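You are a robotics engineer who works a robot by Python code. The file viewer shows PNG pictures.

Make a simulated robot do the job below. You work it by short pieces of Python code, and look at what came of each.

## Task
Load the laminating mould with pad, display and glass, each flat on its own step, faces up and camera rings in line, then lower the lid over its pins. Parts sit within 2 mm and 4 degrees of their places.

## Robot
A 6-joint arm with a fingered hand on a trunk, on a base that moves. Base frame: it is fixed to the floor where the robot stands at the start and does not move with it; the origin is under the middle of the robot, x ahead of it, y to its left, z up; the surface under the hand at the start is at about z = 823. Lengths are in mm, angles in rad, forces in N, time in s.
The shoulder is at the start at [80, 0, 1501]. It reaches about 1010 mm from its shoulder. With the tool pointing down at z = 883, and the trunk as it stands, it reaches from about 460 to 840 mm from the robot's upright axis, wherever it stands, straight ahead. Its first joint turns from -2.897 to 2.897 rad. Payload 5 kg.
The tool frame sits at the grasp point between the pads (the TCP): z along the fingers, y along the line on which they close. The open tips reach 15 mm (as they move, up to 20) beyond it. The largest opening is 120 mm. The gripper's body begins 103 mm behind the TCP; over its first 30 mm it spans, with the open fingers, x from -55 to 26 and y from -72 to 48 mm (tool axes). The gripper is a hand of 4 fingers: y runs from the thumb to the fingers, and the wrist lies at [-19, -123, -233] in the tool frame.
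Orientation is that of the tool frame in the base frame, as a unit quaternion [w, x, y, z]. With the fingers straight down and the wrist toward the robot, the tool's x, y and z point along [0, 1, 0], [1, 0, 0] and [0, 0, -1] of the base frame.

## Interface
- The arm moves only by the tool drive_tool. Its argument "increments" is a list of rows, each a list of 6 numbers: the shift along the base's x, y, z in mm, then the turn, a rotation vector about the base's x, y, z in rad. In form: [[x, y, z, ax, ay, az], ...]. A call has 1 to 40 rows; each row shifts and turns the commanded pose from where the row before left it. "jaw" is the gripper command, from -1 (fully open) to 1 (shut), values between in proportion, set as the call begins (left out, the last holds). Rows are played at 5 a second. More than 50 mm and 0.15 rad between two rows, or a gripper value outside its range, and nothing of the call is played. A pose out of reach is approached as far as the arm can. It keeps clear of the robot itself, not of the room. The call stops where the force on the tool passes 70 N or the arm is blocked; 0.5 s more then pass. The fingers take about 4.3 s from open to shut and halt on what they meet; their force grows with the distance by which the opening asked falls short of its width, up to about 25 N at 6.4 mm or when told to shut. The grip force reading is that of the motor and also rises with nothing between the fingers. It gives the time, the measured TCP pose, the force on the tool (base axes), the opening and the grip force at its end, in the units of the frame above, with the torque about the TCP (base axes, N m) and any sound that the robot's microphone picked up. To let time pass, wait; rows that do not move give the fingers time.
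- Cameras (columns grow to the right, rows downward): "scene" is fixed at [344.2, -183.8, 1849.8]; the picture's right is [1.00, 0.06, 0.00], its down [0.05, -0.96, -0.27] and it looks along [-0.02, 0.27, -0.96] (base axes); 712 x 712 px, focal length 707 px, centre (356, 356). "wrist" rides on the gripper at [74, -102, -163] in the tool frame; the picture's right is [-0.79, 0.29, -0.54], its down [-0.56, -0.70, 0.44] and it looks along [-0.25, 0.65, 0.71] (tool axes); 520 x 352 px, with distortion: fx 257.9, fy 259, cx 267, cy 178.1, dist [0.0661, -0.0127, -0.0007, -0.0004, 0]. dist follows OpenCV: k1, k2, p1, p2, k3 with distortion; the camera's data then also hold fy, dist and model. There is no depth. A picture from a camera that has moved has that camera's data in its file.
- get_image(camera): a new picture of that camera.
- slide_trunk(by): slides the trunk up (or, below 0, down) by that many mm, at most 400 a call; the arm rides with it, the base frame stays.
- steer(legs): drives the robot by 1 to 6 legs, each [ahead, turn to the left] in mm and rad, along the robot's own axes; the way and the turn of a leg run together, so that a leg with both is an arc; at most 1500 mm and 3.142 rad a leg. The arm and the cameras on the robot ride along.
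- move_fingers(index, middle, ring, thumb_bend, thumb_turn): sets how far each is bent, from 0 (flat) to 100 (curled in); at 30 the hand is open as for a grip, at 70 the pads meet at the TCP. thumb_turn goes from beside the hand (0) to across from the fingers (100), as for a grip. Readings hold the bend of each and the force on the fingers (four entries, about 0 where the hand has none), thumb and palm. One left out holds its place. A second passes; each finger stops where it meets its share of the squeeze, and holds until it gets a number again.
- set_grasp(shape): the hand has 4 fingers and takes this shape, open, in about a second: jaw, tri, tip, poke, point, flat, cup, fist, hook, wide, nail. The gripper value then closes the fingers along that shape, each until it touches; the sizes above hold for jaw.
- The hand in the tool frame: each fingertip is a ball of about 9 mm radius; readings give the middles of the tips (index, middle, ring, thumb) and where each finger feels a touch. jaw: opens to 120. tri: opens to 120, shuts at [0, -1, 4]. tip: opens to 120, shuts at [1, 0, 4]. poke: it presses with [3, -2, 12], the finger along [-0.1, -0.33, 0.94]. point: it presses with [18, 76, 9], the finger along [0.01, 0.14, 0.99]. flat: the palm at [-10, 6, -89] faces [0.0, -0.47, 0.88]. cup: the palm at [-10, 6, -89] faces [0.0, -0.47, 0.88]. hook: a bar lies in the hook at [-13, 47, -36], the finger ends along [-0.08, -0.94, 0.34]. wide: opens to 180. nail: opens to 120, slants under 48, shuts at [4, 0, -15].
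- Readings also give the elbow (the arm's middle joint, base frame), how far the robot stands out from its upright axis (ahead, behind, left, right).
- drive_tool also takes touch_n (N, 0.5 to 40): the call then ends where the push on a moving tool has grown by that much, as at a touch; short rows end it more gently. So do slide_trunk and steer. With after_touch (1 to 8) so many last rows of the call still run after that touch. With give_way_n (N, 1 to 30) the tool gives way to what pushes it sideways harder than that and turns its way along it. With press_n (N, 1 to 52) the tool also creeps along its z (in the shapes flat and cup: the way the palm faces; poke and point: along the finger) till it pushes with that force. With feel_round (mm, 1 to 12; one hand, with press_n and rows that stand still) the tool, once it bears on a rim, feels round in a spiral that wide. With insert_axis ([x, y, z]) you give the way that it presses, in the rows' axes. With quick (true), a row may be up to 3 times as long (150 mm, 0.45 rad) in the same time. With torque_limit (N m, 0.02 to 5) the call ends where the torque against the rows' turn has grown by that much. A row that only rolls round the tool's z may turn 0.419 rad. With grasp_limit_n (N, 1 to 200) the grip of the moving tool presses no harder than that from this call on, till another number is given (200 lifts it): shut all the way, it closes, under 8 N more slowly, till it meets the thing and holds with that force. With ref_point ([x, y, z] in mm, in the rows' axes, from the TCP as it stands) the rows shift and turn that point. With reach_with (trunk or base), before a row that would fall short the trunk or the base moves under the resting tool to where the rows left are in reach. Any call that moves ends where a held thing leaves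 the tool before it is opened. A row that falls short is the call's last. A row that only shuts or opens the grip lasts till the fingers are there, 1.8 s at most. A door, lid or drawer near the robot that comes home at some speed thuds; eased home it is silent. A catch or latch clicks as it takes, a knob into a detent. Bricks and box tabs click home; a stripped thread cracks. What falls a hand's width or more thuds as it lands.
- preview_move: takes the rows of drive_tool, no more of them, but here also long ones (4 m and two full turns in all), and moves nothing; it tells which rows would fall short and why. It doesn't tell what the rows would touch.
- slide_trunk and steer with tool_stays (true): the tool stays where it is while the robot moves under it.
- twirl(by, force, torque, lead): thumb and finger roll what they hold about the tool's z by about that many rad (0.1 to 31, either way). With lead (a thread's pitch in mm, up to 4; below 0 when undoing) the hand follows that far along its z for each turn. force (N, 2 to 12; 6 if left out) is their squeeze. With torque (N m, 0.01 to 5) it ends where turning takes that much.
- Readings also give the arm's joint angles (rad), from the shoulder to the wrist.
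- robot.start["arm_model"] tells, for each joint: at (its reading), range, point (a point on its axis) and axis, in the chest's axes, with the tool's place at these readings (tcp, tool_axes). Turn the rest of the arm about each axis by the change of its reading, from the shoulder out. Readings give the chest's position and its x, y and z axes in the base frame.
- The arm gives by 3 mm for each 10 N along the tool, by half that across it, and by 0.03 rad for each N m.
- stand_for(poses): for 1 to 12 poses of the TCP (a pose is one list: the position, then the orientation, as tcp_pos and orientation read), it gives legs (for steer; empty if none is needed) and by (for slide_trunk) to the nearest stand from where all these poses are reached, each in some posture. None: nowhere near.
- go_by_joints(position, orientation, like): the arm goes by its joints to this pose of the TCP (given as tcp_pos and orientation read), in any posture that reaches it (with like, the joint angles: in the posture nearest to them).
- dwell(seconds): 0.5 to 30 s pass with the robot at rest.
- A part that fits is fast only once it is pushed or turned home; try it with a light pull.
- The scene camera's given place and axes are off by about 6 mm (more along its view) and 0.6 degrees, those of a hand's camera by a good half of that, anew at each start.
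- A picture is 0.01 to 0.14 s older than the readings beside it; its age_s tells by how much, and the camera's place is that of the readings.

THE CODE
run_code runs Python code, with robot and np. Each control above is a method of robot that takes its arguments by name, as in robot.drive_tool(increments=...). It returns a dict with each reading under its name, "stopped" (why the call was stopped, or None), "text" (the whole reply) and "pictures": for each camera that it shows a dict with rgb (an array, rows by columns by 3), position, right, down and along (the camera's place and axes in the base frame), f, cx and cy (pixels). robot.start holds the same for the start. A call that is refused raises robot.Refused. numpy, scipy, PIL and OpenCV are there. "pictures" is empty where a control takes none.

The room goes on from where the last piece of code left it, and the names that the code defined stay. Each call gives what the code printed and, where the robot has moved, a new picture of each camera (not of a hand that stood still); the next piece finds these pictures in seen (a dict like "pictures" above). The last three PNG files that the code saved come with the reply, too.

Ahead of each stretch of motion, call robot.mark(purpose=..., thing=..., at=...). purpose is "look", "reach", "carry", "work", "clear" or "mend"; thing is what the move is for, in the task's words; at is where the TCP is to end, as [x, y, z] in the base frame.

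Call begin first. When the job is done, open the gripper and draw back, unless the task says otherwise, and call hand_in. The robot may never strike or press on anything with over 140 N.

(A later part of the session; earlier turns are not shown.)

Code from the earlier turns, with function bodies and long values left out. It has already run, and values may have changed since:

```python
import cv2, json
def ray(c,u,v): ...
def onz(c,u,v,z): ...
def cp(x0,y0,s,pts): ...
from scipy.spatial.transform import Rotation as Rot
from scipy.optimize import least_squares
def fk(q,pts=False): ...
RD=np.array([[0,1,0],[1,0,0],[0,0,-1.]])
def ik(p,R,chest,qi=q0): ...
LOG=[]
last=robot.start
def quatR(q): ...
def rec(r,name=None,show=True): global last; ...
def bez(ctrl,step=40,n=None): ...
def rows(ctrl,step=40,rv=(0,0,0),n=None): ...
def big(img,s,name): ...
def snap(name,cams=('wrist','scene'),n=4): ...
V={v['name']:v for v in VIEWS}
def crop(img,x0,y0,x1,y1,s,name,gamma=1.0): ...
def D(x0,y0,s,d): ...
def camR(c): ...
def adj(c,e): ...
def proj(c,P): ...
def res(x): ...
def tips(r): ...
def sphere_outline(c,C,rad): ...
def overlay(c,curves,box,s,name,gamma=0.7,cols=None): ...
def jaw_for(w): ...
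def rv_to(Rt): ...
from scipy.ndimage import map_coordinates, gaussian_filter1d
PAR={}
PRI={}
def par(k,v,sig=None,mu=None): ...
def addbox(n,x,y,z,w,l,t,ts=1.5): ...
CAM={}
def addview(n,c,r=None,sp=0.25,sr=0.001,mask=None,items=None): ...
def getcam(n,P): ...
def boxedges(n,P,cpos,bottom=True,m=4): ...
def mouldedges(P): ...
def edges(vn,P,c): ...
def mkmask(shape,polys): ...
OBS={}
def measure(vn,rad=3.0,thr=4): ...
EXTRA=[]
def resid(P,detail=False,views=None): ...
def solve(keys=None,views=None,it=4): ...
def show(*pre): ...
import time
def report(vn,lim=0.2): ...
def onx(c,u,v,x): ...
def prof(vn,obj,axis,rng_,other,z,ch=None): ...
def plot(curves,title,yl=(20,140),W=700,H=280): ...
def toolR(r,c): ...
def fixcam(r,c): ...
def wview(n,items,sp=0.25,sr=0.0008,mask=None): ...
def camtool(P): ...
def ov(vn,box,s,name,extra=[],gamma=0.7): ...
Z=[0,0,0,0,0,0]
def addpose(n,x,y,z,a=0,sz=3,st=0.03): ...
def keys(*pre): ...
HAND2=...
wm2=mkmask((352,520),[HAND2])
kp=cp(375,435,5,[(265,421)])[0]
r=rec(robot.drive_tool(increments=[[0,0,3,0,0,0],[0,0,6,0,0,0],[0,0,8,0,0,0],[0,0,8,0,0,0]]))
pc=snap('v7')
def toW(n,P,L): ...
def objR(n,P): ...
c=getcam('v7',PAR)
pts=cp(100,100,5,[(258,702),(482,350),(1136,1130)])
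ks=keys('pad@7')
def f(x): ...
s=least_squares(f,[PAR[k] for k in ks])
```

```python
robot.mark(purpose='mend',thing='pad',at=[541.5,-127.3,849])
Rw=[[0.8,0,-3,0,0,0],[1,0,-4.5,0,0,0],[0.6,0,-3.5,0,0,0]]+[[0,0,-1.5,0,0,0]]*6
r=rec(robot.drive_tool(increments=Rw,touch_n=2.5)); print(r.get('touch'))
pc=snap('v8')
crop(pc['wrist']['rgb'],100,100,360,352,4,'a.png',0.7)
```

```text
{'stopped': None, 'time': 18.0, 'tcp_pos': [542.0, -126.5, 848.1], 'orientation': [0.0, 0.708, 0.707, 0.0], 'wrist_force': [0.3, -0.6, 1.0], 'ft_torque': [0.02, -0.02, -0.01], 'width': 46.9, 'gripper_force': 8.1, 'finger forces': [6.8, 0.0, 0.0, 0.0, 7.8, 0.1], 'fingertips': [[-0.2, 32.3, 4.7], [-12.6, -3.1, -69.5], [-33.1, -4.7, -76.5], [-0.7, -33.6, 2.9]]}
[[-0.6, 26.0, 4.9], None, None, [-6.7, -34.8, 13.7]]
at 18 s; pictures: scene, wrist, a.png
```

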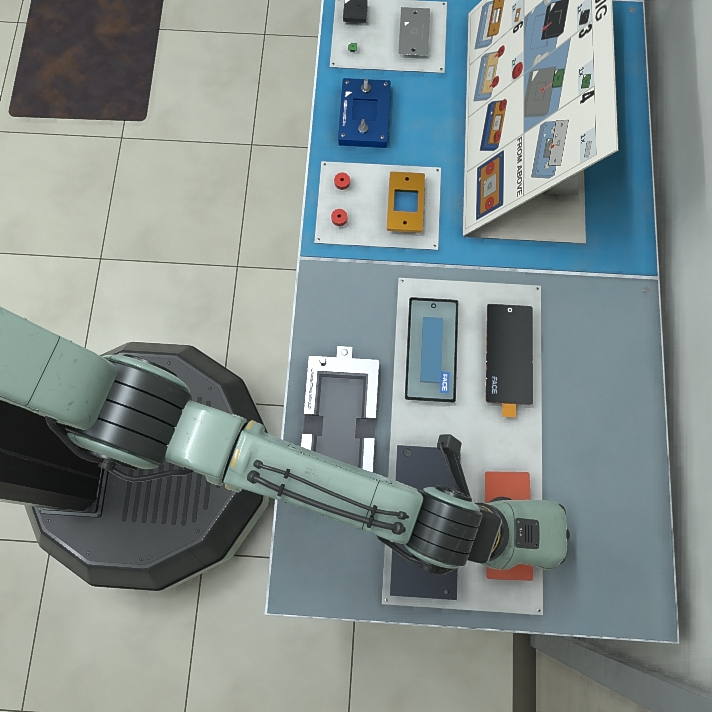

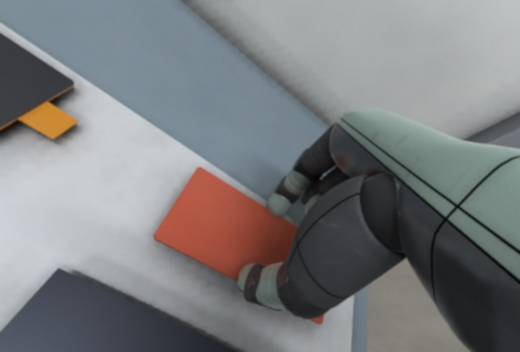

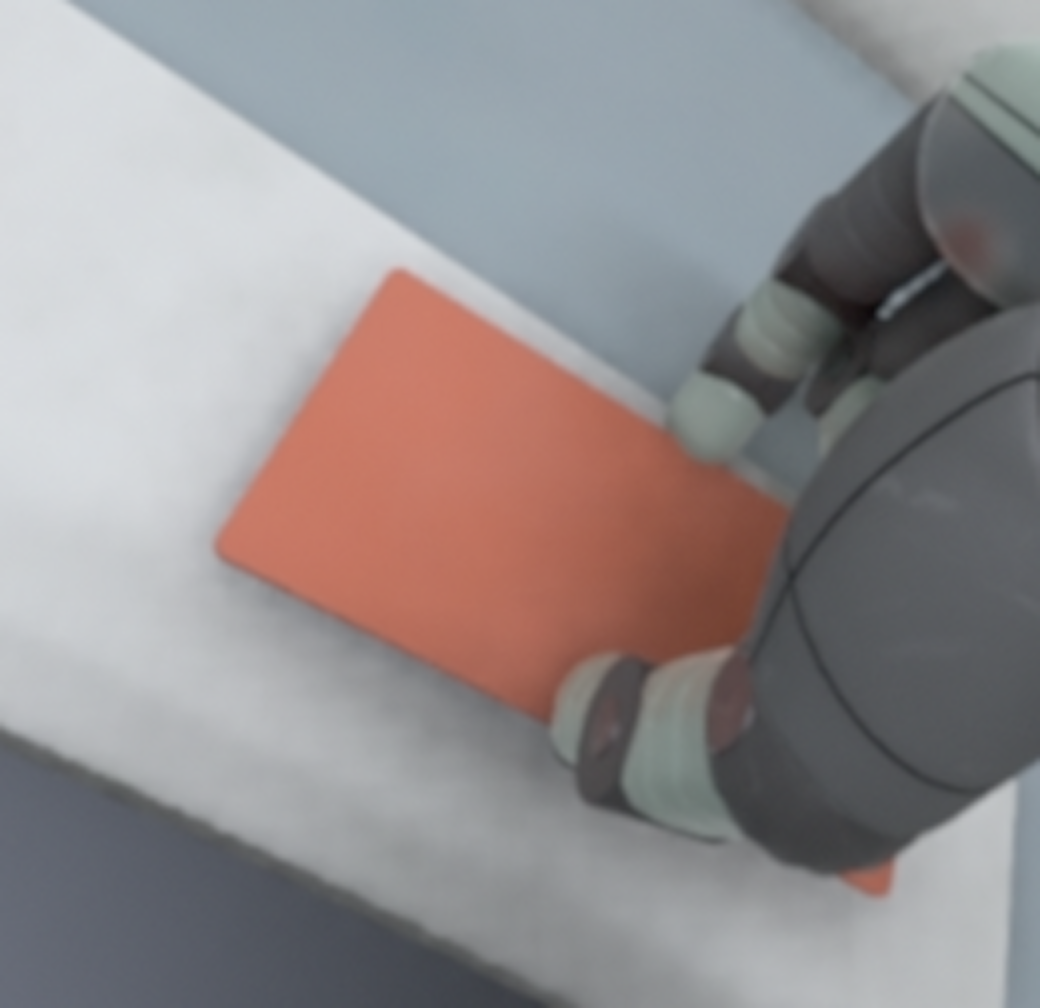

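```python
r=rec(robot.drive_tool(increments=[Z],jaw=jaw_for(74))); print(r.get('touch'))
pc=snap('v9')
addpose('pad@9',537.5,-127,PAR['pad.z'],a=0.025,sz=0.1,st=0.001)
HAND3=np.array([[520,135],[400,105],[340,100],[300,140],[262,185],[266,214],[288,220],[276,260],[226,272],[218,310],[270,340],[335,340],[335,352],[520,352]])
wm3=mkmask((352,520),[HAND3])
wview('v9',['pad@9:x+','pad@9:y+','disp:x+','lid:y+','tray:x+'],sp=0.4,mask=wm3)
for rad in(6,3,1.5):
    measure('v9',rad); solve(keys('pad@9','v9.'),['v9'])
show('pad.','pad@9.','v9.'); report('v9',0.1)
ov('v9',(100,100,360,352),4,'a.png')
```

```text
{'stopped': None, 'time': 19.6, 'tcp_pos': [542.0, -126.5, 847.9], 'orientation': [0.0, 0.708, 0.707, 0.0], 'wrist_force': [1.7, 0.7, 0.1], 'ft_torque': [0.04, -0.02, -0.04], 'width': 71.8, 'gripper_force': 0.1, 'finger forces': [0.1, 0.1, 0.0, 0.1, 0.1, 0.1], 'fingertips': [[0.4, 46.3, 5.3], [-11.5, -4.8, -56.1], [-33.0, -8.5, -66.1], [0.2, -47.2, 3.0]]}
None
pad. x=538.22(0.97)  y=-127.24(0.82)  z=837.49(0.61)  a=0.09(0.14)  w=62.12(0.28)  l=145.96(0.32)  t=3.06(0.62)
pad@9. x=536.05(0.22)  y=-127.18(0.12)  z=47984.79(5.73)  a=1.52(0.19)  sx=0.00(0.06)  sy=-0.00(0.06)
v9. e0=0.24(0.26)  e1=-0.65(0.09)  e2=0.11(0.32)  e3=0.00(0.04)  e4=-0.01(0.05)  e5=0.01(0.04)
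v9 []
at 20 s; pictures: scene, wrist, a.png
```

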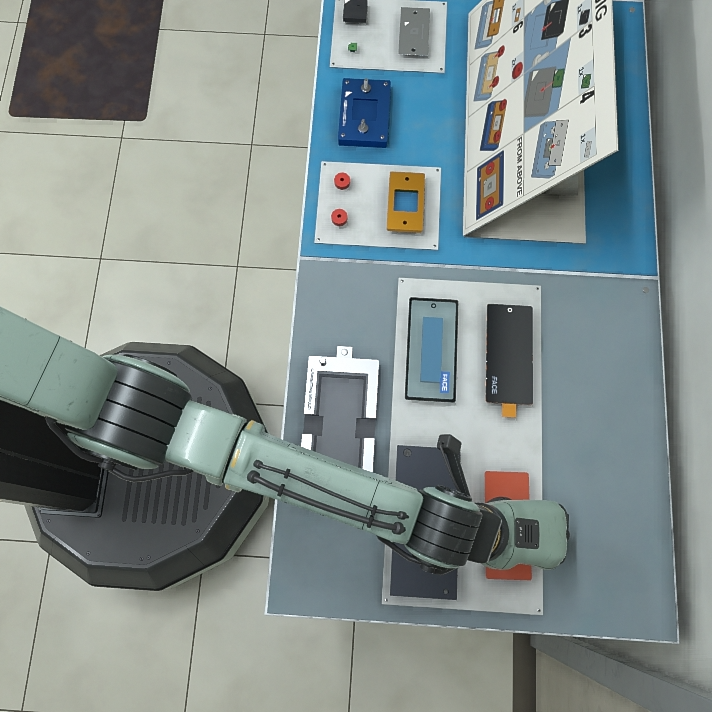

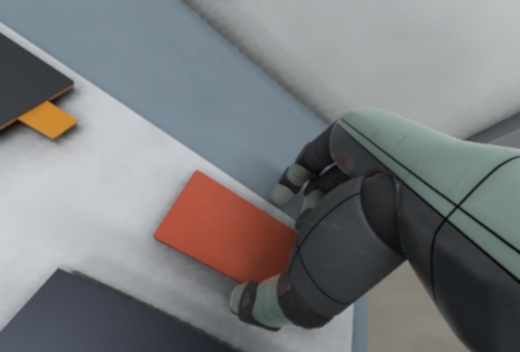

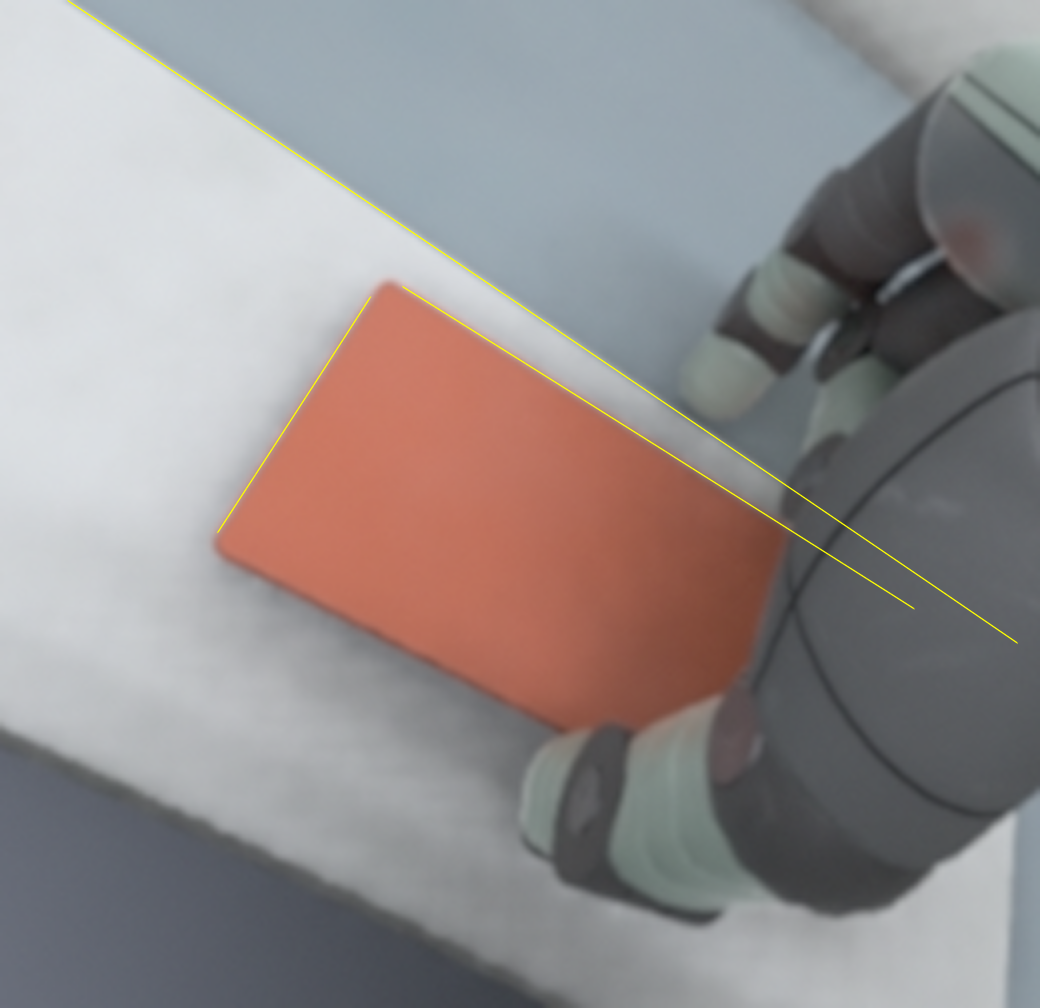

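```python
PRI['pad@9.z']=(PAR['pad.z'],0.2)
robot.mark(purpose='mend',thing='pad',at=[535.4,-127.2,842.6])
p=np.array(last['tcp_pos'])
r=rec(robot.drive_tool(increments=rows([p,p+[-5,0,-1],p+[-6.5,0,-5.2]],rv=[0,-0.0175,0.027],n=4)))
pc=snap('v10',cams=('wrist',))
wview('v10',['pad@9:x+','pad@9:y+','disp:x+','lid:y+','tray:x+'],sp=0.4,mask=wm3)
for rad in(3,1.5):
    measure('v10',rad); solve(keys('v10.'),['v10'])
def true_tcp(vn): return np.array(CAM[vn]['r']['tcp_pos'])+[PAR['%s.e%d'%(vn,i)] for i in range(3)]
def true_R(vn): return Rot.from_rotvec([PAR['%s.e%d'%(vn,i)] for i in (3,4,5)]).as_matrix()@CAM[vn]['c']['toolR']
print(true_tcp('v10'),np.degrees(Rot.from_matrix(true_R('v10')@RD.T).as_rotvec()),tips(r)[[0,3]])
```

```text
{'stopped': None, 'time': 20.8, 'tcp_pos': [533.3, -126.8, 844.2], 'orientation': [0.005, 0.7, 0.715, 0.005], 'wrist_force': [0.6, 0.2, -0.3], 'ft_torque': [0.01, -0.01, -0.02], 'width': 71.9, 'gripper_force': 0.2, 'finger forces': [0.0, 0.0, 0.0, 0.0, 0.1, 0.1], 'fingertips': [[0.4, 46.3, 5.3], [-11.5, -4.8, -56.1], [-33.0, -8.5, -66.1], [0.2, -47.2, 3.0]]}
[ 534.03 -126.86  844.18] [ 0.07 -0.87  1.31] [[ 579.65 -125.42  839.55]
 [ 486.15 -127.6   840.53]]
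at 21 s; pictures: scene, wrist
```

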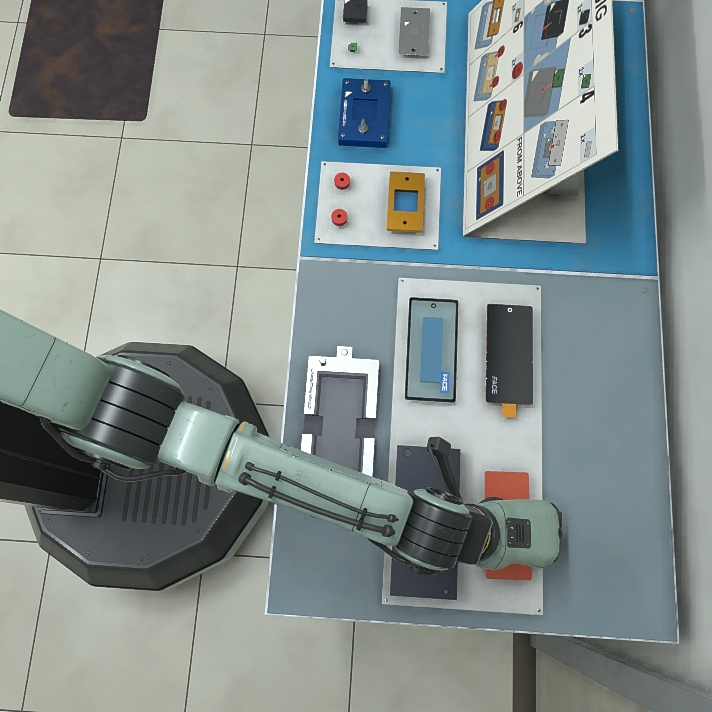

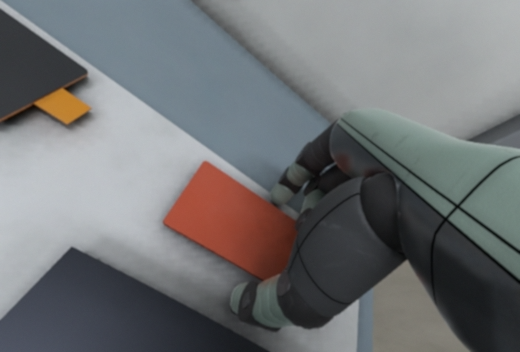

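```python
r=rec(robot.drive_tool(increments=[[0.3,0,-0.6,0,0,0],Z]))
print(r['joint angles'],LOG[-2]['joint angles'],LOG[-3]['joint angles'])
if 841.7<r['tcp_pos'][2]<843.1:
    r=rec(robot.drive_tool(increments=[Z],jaw=1,grasp_limit_n=6)); print(r.get('touch'))
    pc=snap('v11')
```

```text
{'stopped': None, 'time': 21.3, 'tcp_pos': [533.4, -126.9, 844.5], 'orientation': [0.005, 0.7, 0.715, 0.005], 'wrist_force': [-1.2, -0.5, -0.5], 'ft_torque': [-0.02, 0.01, -0.01], 'width': 71.9, 'gripper_force': 0.0, 'finger forces': [0.1, 0.0, 0.0, 0.0, 0.0, 0.0], 'fingertips': [[0.4, 46.3, 5.3], [-11.5, -4.8, -56.1], [-33.0, -8.5, -66.1], [0.2, -47.2, 3.0]]}
[0.278, 0.435, 0.0, 1.035, 0.246, -0.846, -0.405] [0.278, 0.435, 0.0, 1.035, 0.246, -0.845, -0.405] [0.267, 0.457, 0.0, 1.018, 0.211, -0.859, -0.356]
at 21 s; pictures: scene, wrist
```

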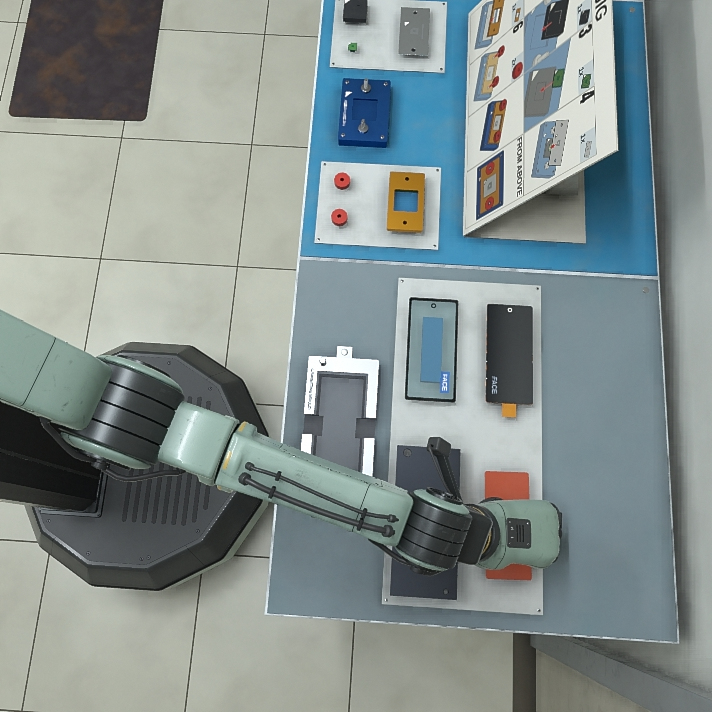

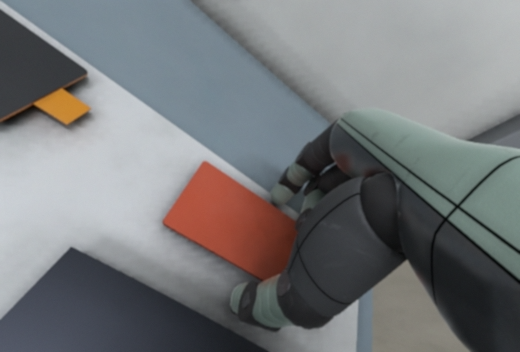

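```python
r=rec(robot.drive_tool(increments=[[0.6,0,-1.2,0,0,0]]))
print(r['joint angles'])
if 841.7<r['tcp_pos'][2]<843.2:
    r=rec(robot.drive_tool(increments=[Z],jaw=1,grasp_limit_n=6)); print(r.get('touch'))
    pc=snap('v11')
```

```text
{'stopped': None, 'time': 21.7, 'tcp_pos': [536.1, -127.6, 841.9], 'orientation': [0.006, 0.7, 0.714, 0.006], 'wrist_force': [-0.1, 0.0, 0.2], 'ft_torque': [-0.01, 0.02, 0.0], 'width': 71.9, 'gripper_force': 0.1, 'finger forces': [0.0, 0.0, 0.0, 0.0, 0.0, 0.0], 'fingertips': [[0.4, 46.3, 5.3], [-11.5, -4.8, -56.1], [-33.0, -8.5, -66.1], [0.2, -47.2, 3.0]]}
[0.276, 0.438, 0.0, 1.025, 0.246, -0.84, -0.407]
{'stopped': None, 'time': 23.2, 'tcp_pos': [535.8, -127.5, 841.6], 'orientation': [0.005, 0.7, 0.715, 0.005], 'wrist_force': [-0.1, -0.7, 0.1], 'ft_torque': [-0.01, -0.03, 0.06], 'width': 57.5, 'gripper_force': 5.8, 'finger forces': [5.7, 0.0, 0.1, 0.1, 5.6, 0.1], 'fingertips': [[-0.3, 36.6, 4.9], [-11.8, -5.0, -63.3], [-32.6, -7.8, -72.3], [-0.2, -39.5, 3.2]]}
[[-0.5, 31.3, 4.9], None, None, [-0.1, -31.4, 4.2]]
at 23 s; pictures: scene, wrist
```

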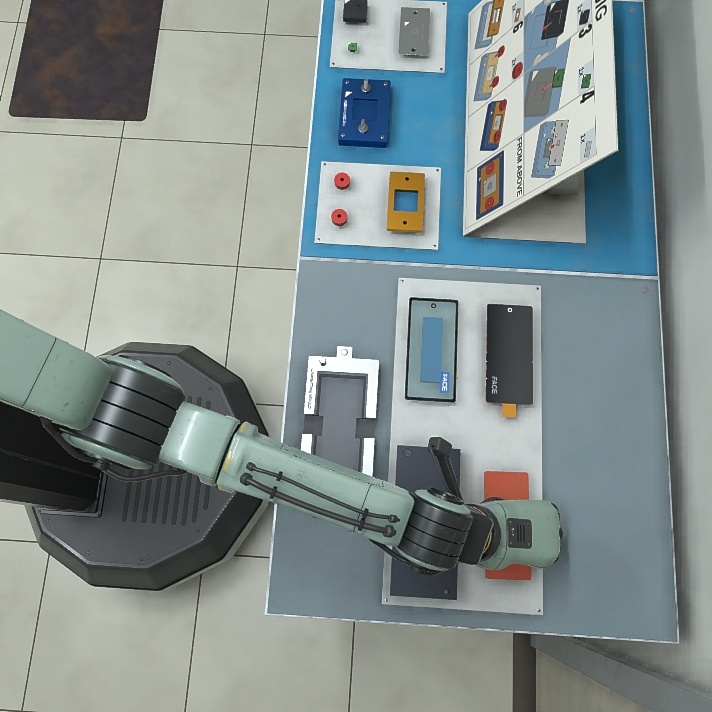

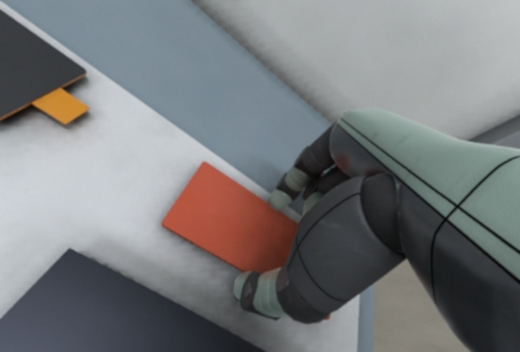

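```python
addpose('pad@11',PAR['pad@9.x'],PAR['pad@9.y'],PAR['pad.z'],a=PAR['pad@9.a'],sz=0.2,st=0.002)
wview('v11',['pad@11:x+','pad@11:y+','disp:x+','lid:y+','tray:x+'],sp=0.4,mask=wm2)
for rad in(3,1.5):
    measure('v11',rad); solve(keys('pad@11','v11.'),['v11'])
show('pad@11.','v11.'); report('v11',0.1)
robot.mark(purpose='carry',thing='pad',at=[292,-3.5,841])
r=rec(robot.drive_tool(increments=[[0,0,3,0,0,0],[0,0,6,0,0,0],[0,0,8,0,0,0],[0,0,8,0,0,0]])); print(r.get('touch'))
pc=snap('v12')
def red(img): 
    img=img.astype(np.float32); return (img[...,0]-img[...,1])/(img.sum(2)+1)
a,b=red(V['v11']['pics']['wrist']['avg']),red(pc['wrist']['avg'])
crop(np.clip(np.dstack([a,b,b])*900,0,255),100,100,360,352,4,'a.png')
```

```text
pad@11. x=535.39(0.31)  y=-127.33(0.12)  z=837.49(0.20)  a=1.44(0.24)  sx=0.00(0.11)  sy=-0.01(0.11)
v11. e0=0.44(0.27)  e1=0.45(0.09)  e2=0.49(0.31)  e3=0.00(0.04)  e4=-0.01(0.05)  e5=-0.01(0.04)
v11 []
{'stopped': None, 'time': 24.5, 'tcp_pos': [534.2, -127.0, 867.6], 'orientation': [0.006, 0.7, 0.714, 0.006], 'wrist_force': [-0.4, 0.5, 0.1], 'ft_torque': [0.01, -0.05, 0.0], 'width': 57.6, 'gripper_force': 5.9, 'finger forces': [5.5, 0.0, 0.0, 0.0, 5.6, 0.0], 'fingertips': [[-0.3, 36.6, 4.9], [-11.7, -2.6, -70.3], [-33.3, -5.6, -78.1], [-0.2, -39.5, 3.2]]}
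[[-0.3, 30.9, 5.7], None, None, [0.0, -31.7, 3.7]]
at 25 s; pictures: scene, wrist, a.png
```

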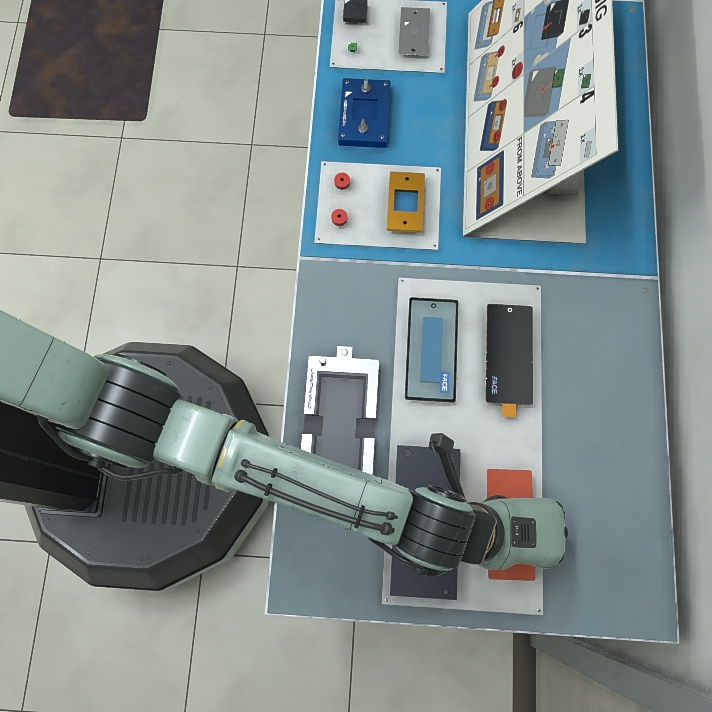

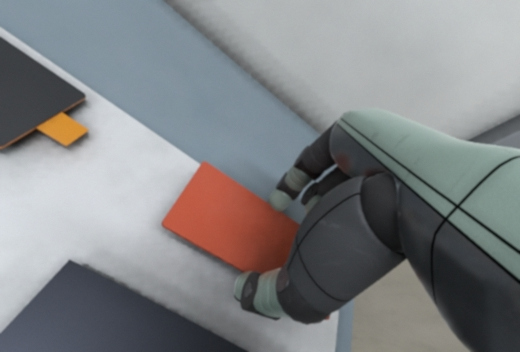

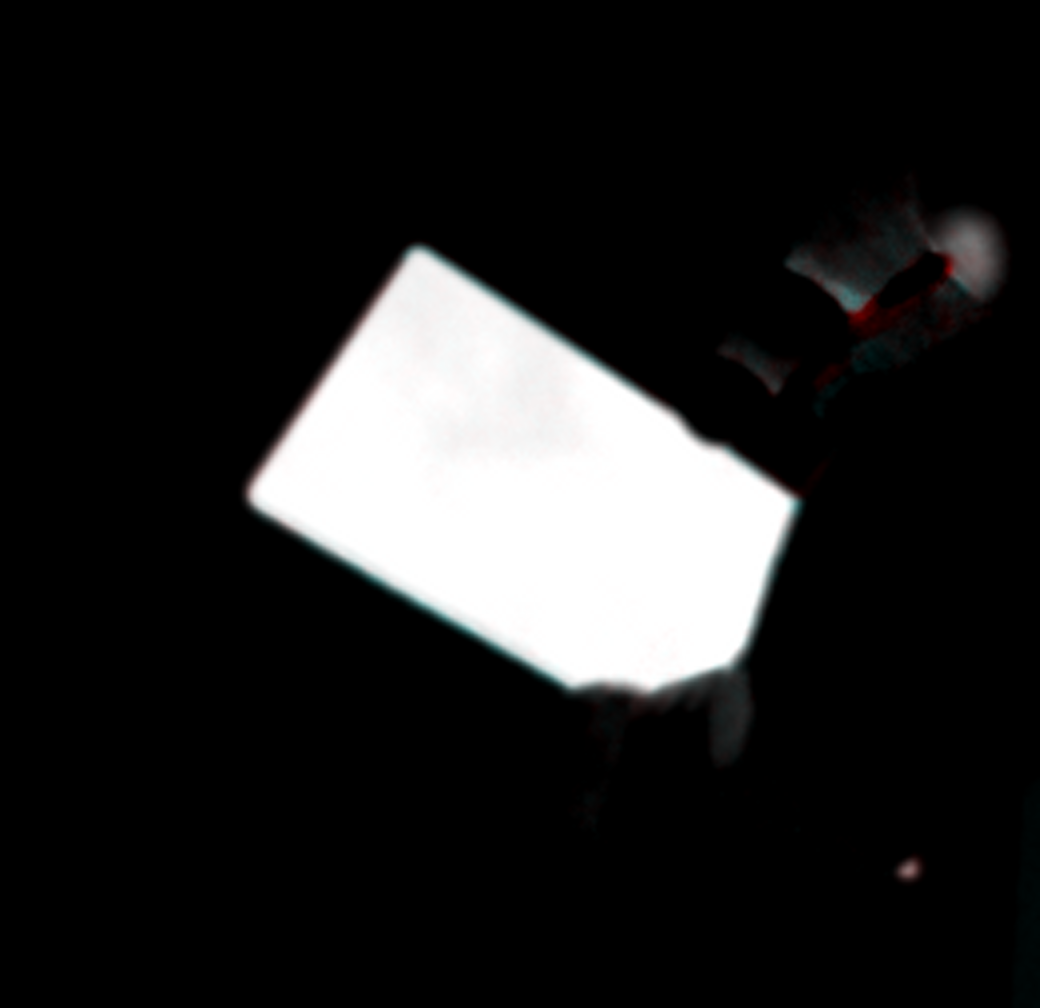

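```python
p=np.array(last['tcp_pos'])
ctrl=[p,[532,-115,950],[315,-20,935],[296.5,-7.0,857]]
d,_=bez(ctrl,42); print((p+np.cumsum(d,0)).round(0).tolist())
Rw=rows(ctrl,42,rv=[0,0,np.radians(-1.5)])
pv=robot.preview_move(increments=Rw); print(pv['text'])
if 'every row is in reach' in pv['text']:
    r=rec(robot.drive_tool(increments=Rw)); print(r.get('touch'),r['joint angles'],r['chest position'])
    pc=snap('v13')
    crop(pc['wrist']['rgb'],60,80,360,352,4,'a.png',0.7)
```

```text
[[534.0, -126.0, 874.0], [528.0, -121.0, 889.0], [511.0, -111.0, 905.0], [484.0, -98.0, 917.0], [452.0, -82.0, 922.0], [417.0, -65.0, 922.0], [382.0, -49.0, 917.0], [350.0, -34.0, 907.0], [324.0, -21.0, 893.0], [306.0, -13.0, 877.0], [298.0, -8.0, 863.0], [296.0, -7.0, 857.0]]
every row is in reach
fingertips at the last pose, as now bent (base frame): [[335.0, -7.0, 852.0], [294.0, -19.0, 926.0], [292.0, -40.0, 934.0], [259.0, -7.0, 853.0]]
{'stopped': None, 'time': 27.3, 'tcp_pos': [296.5, -6.7, 855.2], 'orientation': [0.005, 0.707, 0.707, 0.004], 'wrist_force': [-0.6, -1.0, -0.4], 'ft_torque': [0.03, 0.0, -0.02], 'width': 57.6, 'gripper_force': 5.9, 'finger forces': [5.5, 0.0, 0.1, 0.0, 5.6, 0.1], 'fingertips': [[-0.3, 36.6, 4.9], [-11.7, -2.6, -70.3], [-33.3, -5.6, -78.1], [-0.2, -39.5, 3.2]]}
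[[0.0, 30.9, 4.9], None, None, [0.4, -30.8, 3.9]] [0.086, -0.237, 0.0, 1.894, 0.063, -0.998, -0.105] [-191.0, 0.6, 1500.3]
at 27 s; pictures: scene, wrist, a.png
```

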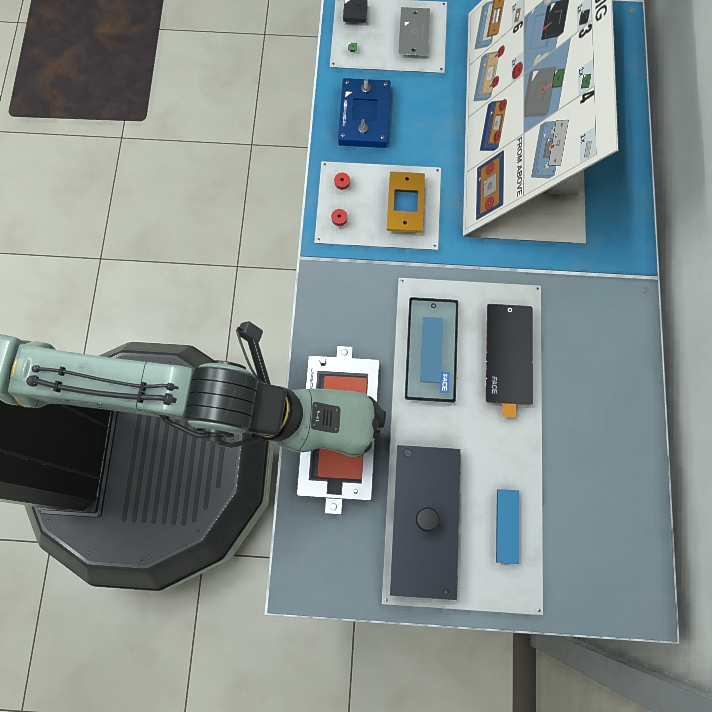

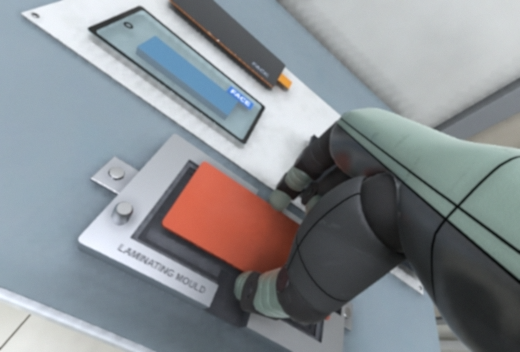

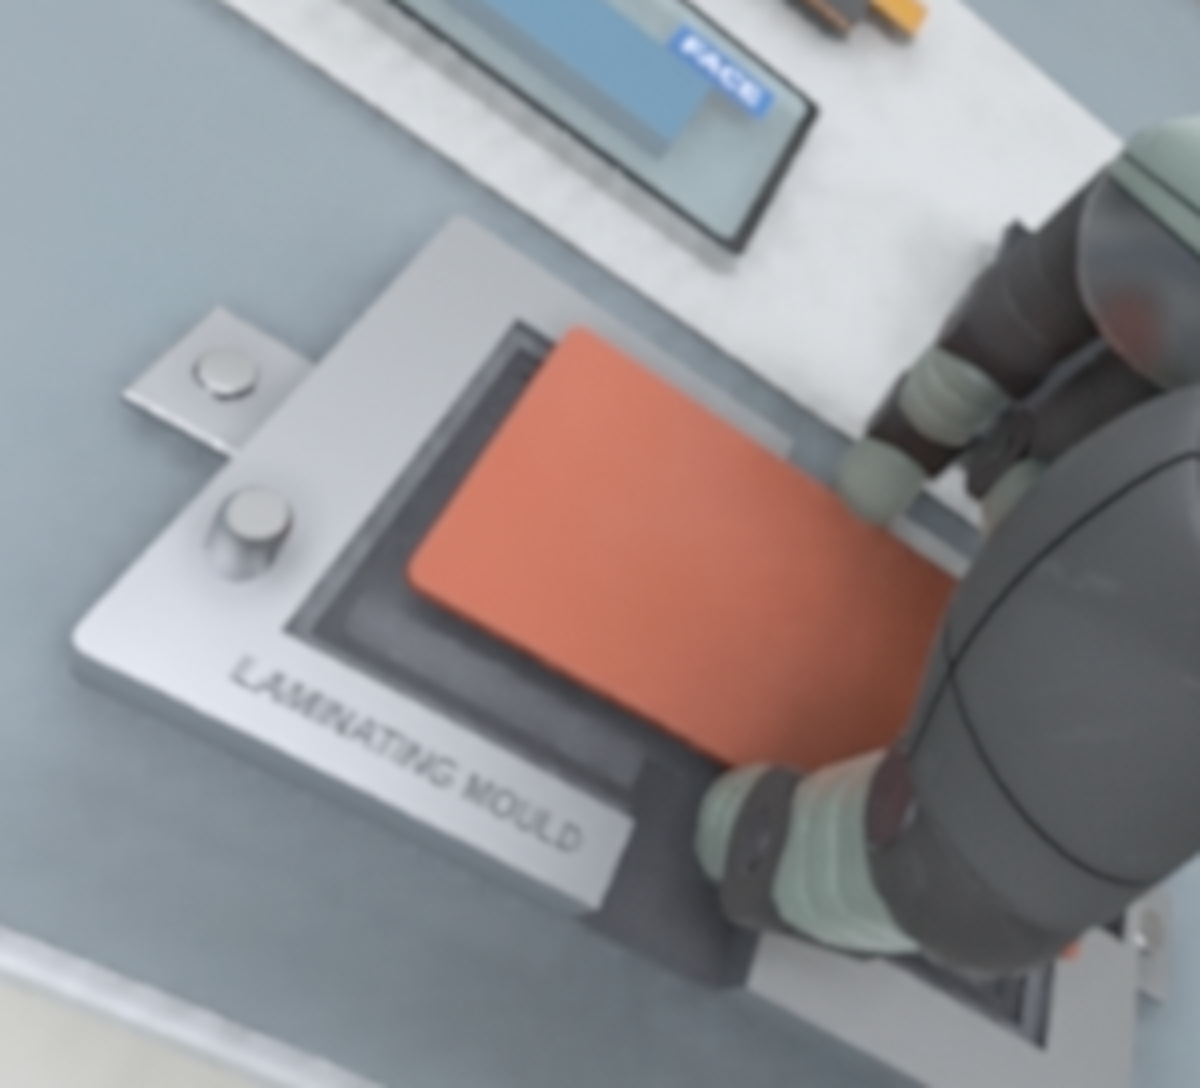

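```python
CHAN={}
def measure(vn,rad=3.0,thr=3):
    c=getcam(vn,PAR); img0=CAM[vn]['c'].get('avg',CAM[vn]['c']['rgb'].astype(np.float32)); out={}
    ss=np.arange(-rad-1.5,rad+1.51,0.1)
    for k,(A,B) in edges(vn,PAR,c).items():
        ob=k.split(':')[0]; mask=CAM[vn]['mask']; held=CAM[vn].get('held')
        if held and ob!=held:
            d_=held.split('@')[0]; w,l,z=PAR[d_+'.w']/2,PAR[d_+'.l']/2,PAR[held+'.z']
            hull=cv2.convexHull(proj(c,toW(held,PAR,[[a*w,b*l,z-t] for a in(1,-1) for b in(1,-1) for t in(0,PAR[d_+'.t'])])).round().astype(np.int32))
            m2=np.zeros_like(mask); cv2.fillPoly(m2,[hull],1); mask=mask*(1-cv2.dilate(m2,np.ones((7,7),np.uint8)))
        ch=CHAN.get((vn,ob)); img=img0 if ch is None else (img0@np.array(ch,np.float32))[...,None]
        L=np.linalg.norm(B-A); ts=np.linspace(0,1,max(3,int(L/2)))
        X=A+ts[:,None]*(B-A); d=X-c['position']; ok=(d@c['along'])>0.55*np.linalg.norm(d,axis=1)
        uv=proj(c,X); tg=proj(c,X+(B-A)/L*0.1)-uv; tg/=np.linalg.norm(tg,axis=1)[:,None]; nr=np.c_[-tg[:,1],tg[:,0]]
        O=[]
        for t,p,n_,o in zip(ts,uv,nr,ok):
            if not(o and 0<=p[0]<img.shape[1]-1 and 0<=p[1]<img.shape[0]-1) or not mask[int(p[1]+.5),int(p[0]+.5)]: continue
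            q=p+ss[:,None]*n_
            pr=np.array([map_coordinates(img[...,ch],[q[:,1],q[:,0]],order=1,mode='nearest') for ch in range(img.shape[2])])
            g=np.linalg.norm(gaussian_filter1d(pr,6,axis=1,order=1),axis=0)*10
            i=15+np.argmax(g[15:-15])
            if i<=15 or i>=len(g)-16 or g[i]<thr: continue
            di=0.5*(g[i-1]-g[i+1])/(g[i-1]-2*g[i]+g[i+1])
            O.append(np.r_[t,p+(ss[i]+0.1*di)*n_,n_])
        if len(O)>=3: out[k]=np.array(O)
    OBS[vn]=out
ARM=[[0,330],[230,350],[290,385],[372,388],[388,410],[380,450],[362,462],[305,456],[270,450],[0,420]]
sm=mkmask((712,712),[ARM])
def inhand(part,vn):
    R=true_R(vn); return R.T@(np.array([PAR[part+'.'+k] for k in'xyz'])-true_tcp(vn)),R.T@objR(part,PAR)
def pose_from_hand(H,t,R):
    p=t+R@H[0]; M=R@H[1]
    return p,np.arctan2(M[1,0],M[0,0]),np.arcsin(M[2,0]),np.arctan2(M[2,1],M[2,2])
HP=inhand('pad@11','v11'); print(HP[0])
MITEMS=['mould:o','mould:n-+','pk','tab:y+','tab:x++','tray:x-']
def over_mould(vn,part,H,witems,sitems,ch=None,hsig=0.25):
    nm=part+'@'+vn[1:]; sn='S'+vn[1:]
    wview(vn,MITEMS+[nm+':'+e for e in witems],sp=0.5,mask=wm2); CAM[vn]['held']=nm
    p,a,sx,sy=pose_from_hand(H,true_tcp(vn),true_R(vn))
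    addpose(nm,*p,a=a); PAR[nm+'.sx']=sx; PAR[nm+'.sy']=sy
    addview(sn,V[vn]['pics']['scene'],mask=sm,items=[nm+':'+e for e in sitems])
    if ch: CHAN[(sn,nm)]=ch; CHAN[(vn,nm)]=ch
    def con(P):
        t=np.array(CAM[vn]['r']['tcp_pos'])+[P['%s.e%d'%(vn,i)] for i in range(3)]
        R=Rot.from_rotvec([P['%s.e%d'%(vn,i)] for i in (3,4,5)]).as_matrix()@CAM[vn]['c']['toolR']
        p,a,sx,sy=pose_from_hand(H,t,R)
        return np.array([(P[nm+'.x']-p[0])/0.6,(P[nm+'.y']-p[1])/0.6,(P[nm+'.z']-p[2])/hsig,(P[nm+'.a']-a)/0.01,(P[nm+'.sx']-sx)/0.004,(P[nm+'.sy']-sy)/0.02])
    EXTRA.append(con)
    for rad in(3,2,1.5):
        measure(vn,rad); measure(sn,min(rad,2)); chi=solve(keys(nm+'.',vn+'.'),[vn,sn],it=3)
    show(nm+'.',vn+'.'); report(vn); report(sn); print('hand con',con(PAR))
    rel(nm); return nm
def rel(nm):
    d=[PAR[nm+'.'+k]-PAR['mould.'+k] for k in'xyza']; print(nm,'minus mould: dx %.2f dy %.2f dz(top) %.2f yaw %.2f deg'%(d[0],d[1],d[2],np.degrees(d[3]))); return d
nm=over_mould('v13','pad',HP,['x+','y+'],['x','y'],ch=[1,-1,0])
ov('v13',(60,80,360,352),4,'a.png'); ov('S13',(290,340,390,520),6,'b.png')
t0=time.time(); print(solve(it=2),time.time()-t0)
show('es','ew','mould.','pk.','fl.','tab.','pad.','tray.','disp.','glass.','lid.',nm+'.','v13.'); rel(nm); report('v13'); report('S13',0.05)
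```

```text
[-0.27 -0.92  4.59]
pad@13. x=298.05(0.11)  y=-5.98(0.07)  z=850.90(0.24)  a=0.26(0.10)  sx=-0.08(0.22)  sy=0.03(0.31)
v13. e0=2.14(0.06)  e1=0.76(0.04)  e2=0.33(0.15)  e3=-0.00(0.04)  e4=0.02(0.04)  e5=-0.03(0.03)
v13 [('tab:x++', 6, -0.29, 0.07), ('tab:y+', 8, 0.2, 0.09)]
S13 []
hand con [ 0.45  0.39 -0.1   0.07 -0.09  0.05]
pad@13 minus mould: dx 5.63 dy -2.46 dz(top) 11.47 yaw 0.37 deg
233.1322232452949 3.630549192428589
es 0=-9.52(2.19)  1=-2.53(2.10)  2=2.18(1.41)  3=0.15(0.12)  4=-0.47(0.13)  5=-0.31(0.07)
ew 0=-1.07(0.52)  1=-1.90(0.49)  2=-1.05(0.60)  3=0.19(0.07)  4=-0.18(0.08)  5=0.14(0.07)
mould. x=291.39(0.60)  y=-4.12(0.57)  z=839.39(0.40)  a=0.05(0.08)  w=104.58(0.17)  l=204.46(0.32)  t=14.00(1.50)
pk. w=75.36(0.13)  l=160.48(0.25)
fl. z=830.69(0.51)  nw=48.13(0.16)
tab. z=826.48(0.45)  w=23.39(0.14)  l=247.14(0.40)
pad. x=537.99(0.57)  y=-127.48(0.49)  z=837.23(0.48)  a=0.23(0.12)  w=62.27(0.20)  l=146.29(0.25)  t=3.14(0.55)
tray. x=476.43(0.54)  y=-3.89(0.53)  z=825.99(0.38)  a=0.05(0.09)  w=219.98(0.32)  l=480.08(0.70)  t=2.00(1.50)
disp. x=536.96(0.58)  y=121.44(0.57)  z=836.34(0.47)  a=0.04(0.11)  w=68.32(0.26)  l=152.53(0.31)  t=1.59(0.47)
glass. x=421.48(0.59)  y=121.10(0.60)  z=836.34(0.68)  a=0.03(0.16)  w=74.37(0.25)  l=159.40(0.38)  t=1.00(1.50)
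lid. x=421.57(0.55)  y=-129.31(0.52)  z=843.54(0.53)  a=0.09(0.11)  w=90.13(0.27)  l=203.86(0.35)  t=4.20(0.54)
pad@13. x=297.06(0.58)  y=-6.57(0.57)  z=850.79(0.36)  a=0.40(0.13)  sx=-0.07(0.23)  sy=0.07(0.38)
v13. e0=1.21(0.31)  e1=0.51(0.31)  e2=0.19(0.31)  e3=0.00(0.04)  e4=0.01(0.04)  e5=-0.02(0.03)
pad@13 minus mould: dx 5.67 dy -2.45 dz(top) 11.40 yaw 0.35 deg
v13 []
S13 [('pad@13:y+', 27, 0.05, 0.1)]
at 27 s; pictures: a.png, b.png
```

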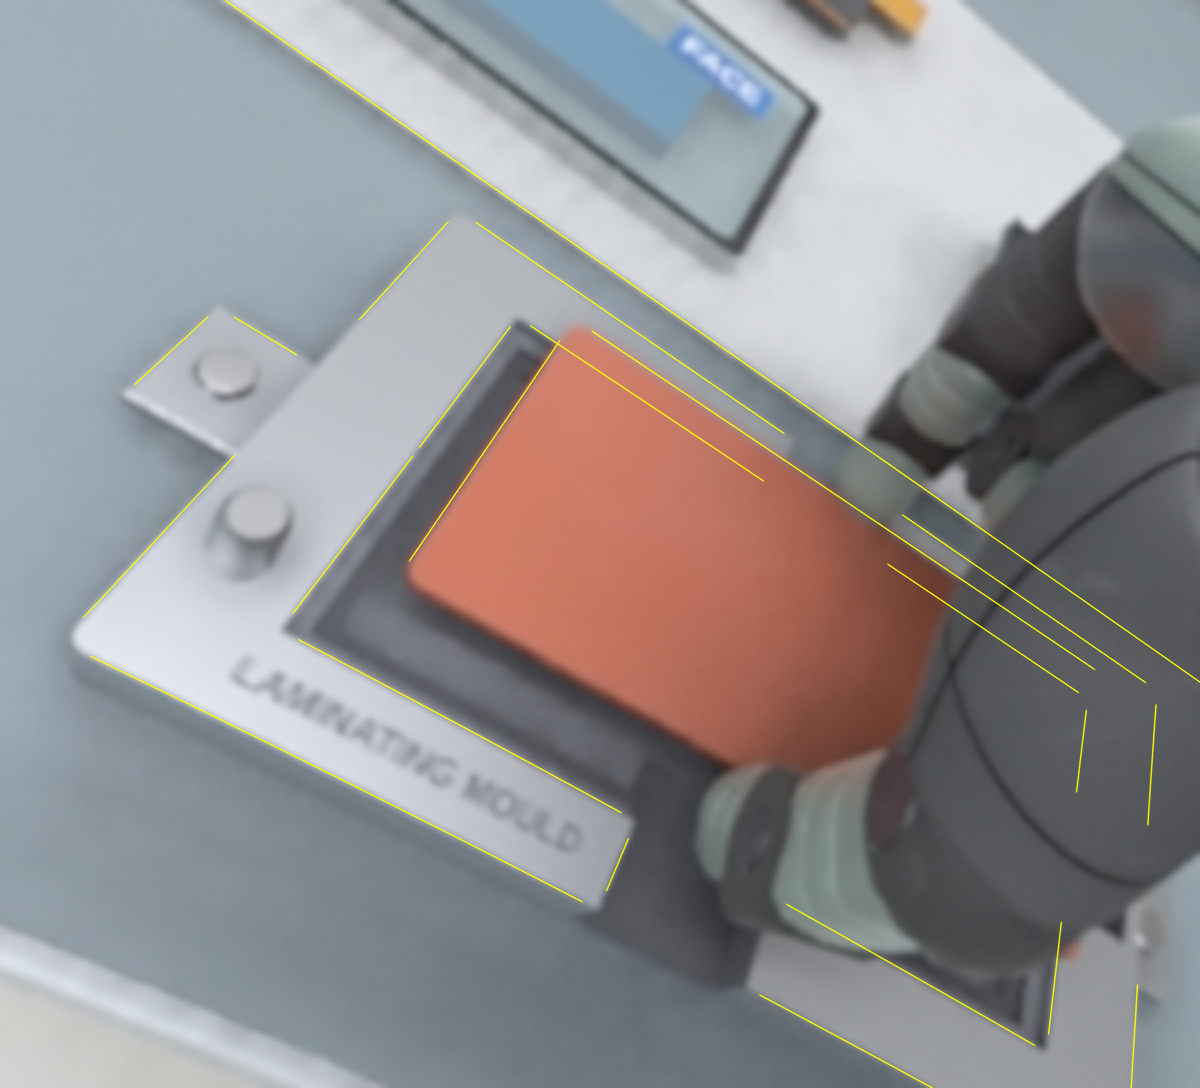

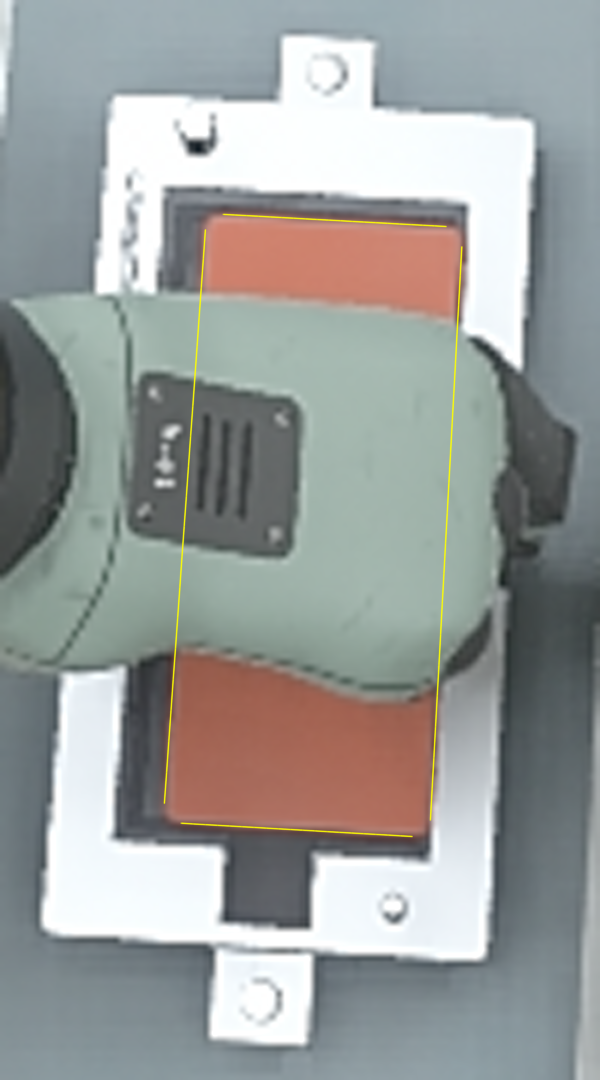

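```python
HP=inhand('pad@13','v13')
p=np.zeros(3)
r=rec(robot.drive_tool(increments=rows([p,[-3.5,1.6,-4],[-5.4,2.3,-11]],rv=[0,0,np.radians(-0.35)],n=5))); print(r['joint angles'])
pc=snap('v14')
nm=over_mould('v14','pad',HP,['x+','y+'],['x','y'],ch=[1,-1,0])
```

```text
{'stopped': None, 'time': 28.8, 'tcp_pos': [293.5, -4.4, 845.4], 'orientation': [0.004, 0.71, 0.704, 0.005], 'wrist_force': [-0.2, -1.0, -0.3], 'ft_torque': [0.01, 0.0, -0.02], 'width': 57.6, 'gripper_force': 5.8, 'finger forces': [5.6, 0.0, 0.1, 0.1, 5.5, 0.0], 'fingertips': [[-0.3, 36.6, 4.9], [-11.7, -2.6, -70.3], [-33.3, -5.6, -78.1], [-0.2, -39.5, 3.2]]}
[0.079, -0.25, 0.0, 1.874, 0.052, -0.967, -0.087]
pad@14. x=292.10(0.12)  y=-5.19(0.07)  z=840.98(0.25)  a=-0.07(0.10)  sx=0.00(0.22)  sy=0.26(0.32)
v14. e0=-0.85(0.07)  e1=-0.38(0.04)  e2=0.07(0.17)  e3=0.00(0.04)  e4=-0.01(0.04)  e5=-0.02(0.03)
v14 []
S14 []
hand con [ 0.16 -0.06  0.45  0.07  0.24  0.13]
pad@14 minus mould: dx 0.70 dy -1.07 dz(top) 1.59 yaw -0.13 deg
at 29 s; pictures: scene, wrist
```

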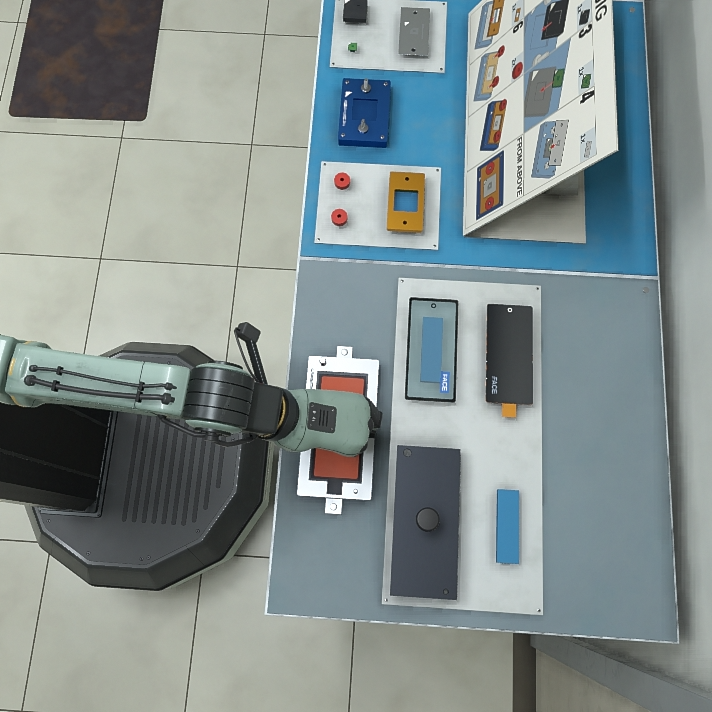

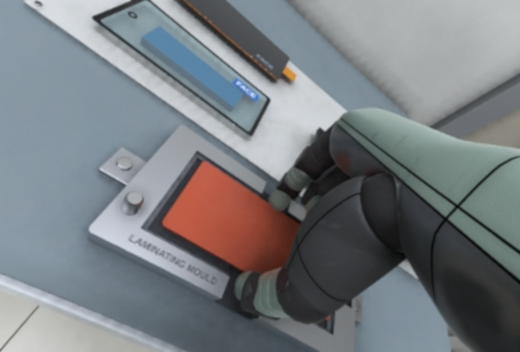

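```python
r=rec(robot.drive_tool(increments=[[-0.45,0.7,-1.6,0,0,0.001],[-0.25,0.35,-1.2,0,0,0.0005]],touch_n=3)); print(r['joint angles'],r.get('touch'))
pc=snap('v15')
nm=over_mould('v15','pad',HP,['x+','y+'],['x','y'],ch=[1,-1,0])
crop(pc['wrist']['rgb'],110,120,350,352,5,'a.png',0.6)
```

```text
{'stopped': None, 'time': 29.5, 'tcp_pos': [290.6, -2.9, 842.8], 'orientation': [0.004, 0.71, 0.704, 0.005], 'wrist_force': [-0.2, 0.4, 0.3], 'ft_torque': [0.03, 0.03, -0.01], 'width': 57.4, 'gripper_force': 6.1, 'finger forces': [5.5, 0.0, 0.0, 0.0, 6.2, 0.0], 'fingertips': [[-0.3, 36.6, 4.9], [-12.2, -1.9, -69.8], [-33.3, -5.6, -78.1], [1.2, -38.2, 3.6]]}
[0.075, -0.251, 0.0, 1.869, 0.051, -0.96, -0.084] [[-0.2, 31.3, 4.6], None, None, [1.7, -33.4, 5.5]]
pad@15. x=291.19(0.12)  y=-4.01(0.07)  z=838.87(0.25)  a=-0.31(0.10)  sx=0.02(0.22)  sy=0.29(0.32)
v15. e0=1.10(0.07)  e1=-0.90(0.04)  e2=0.58(0.16)  e3=0.00(0.04)  e4=-0.01(0.04)  e5=-0.02(0.03)
v15 []
S15 []
hand con [ 0.22  0.28  0.38 -0.37  0.33  0.19]
pad@15 minus mould: dx -0.20 dy 0.11 dz(top) -0.52 yaw -0.37 deg
at 29 s; pictures: scene, wrist, a.png
```

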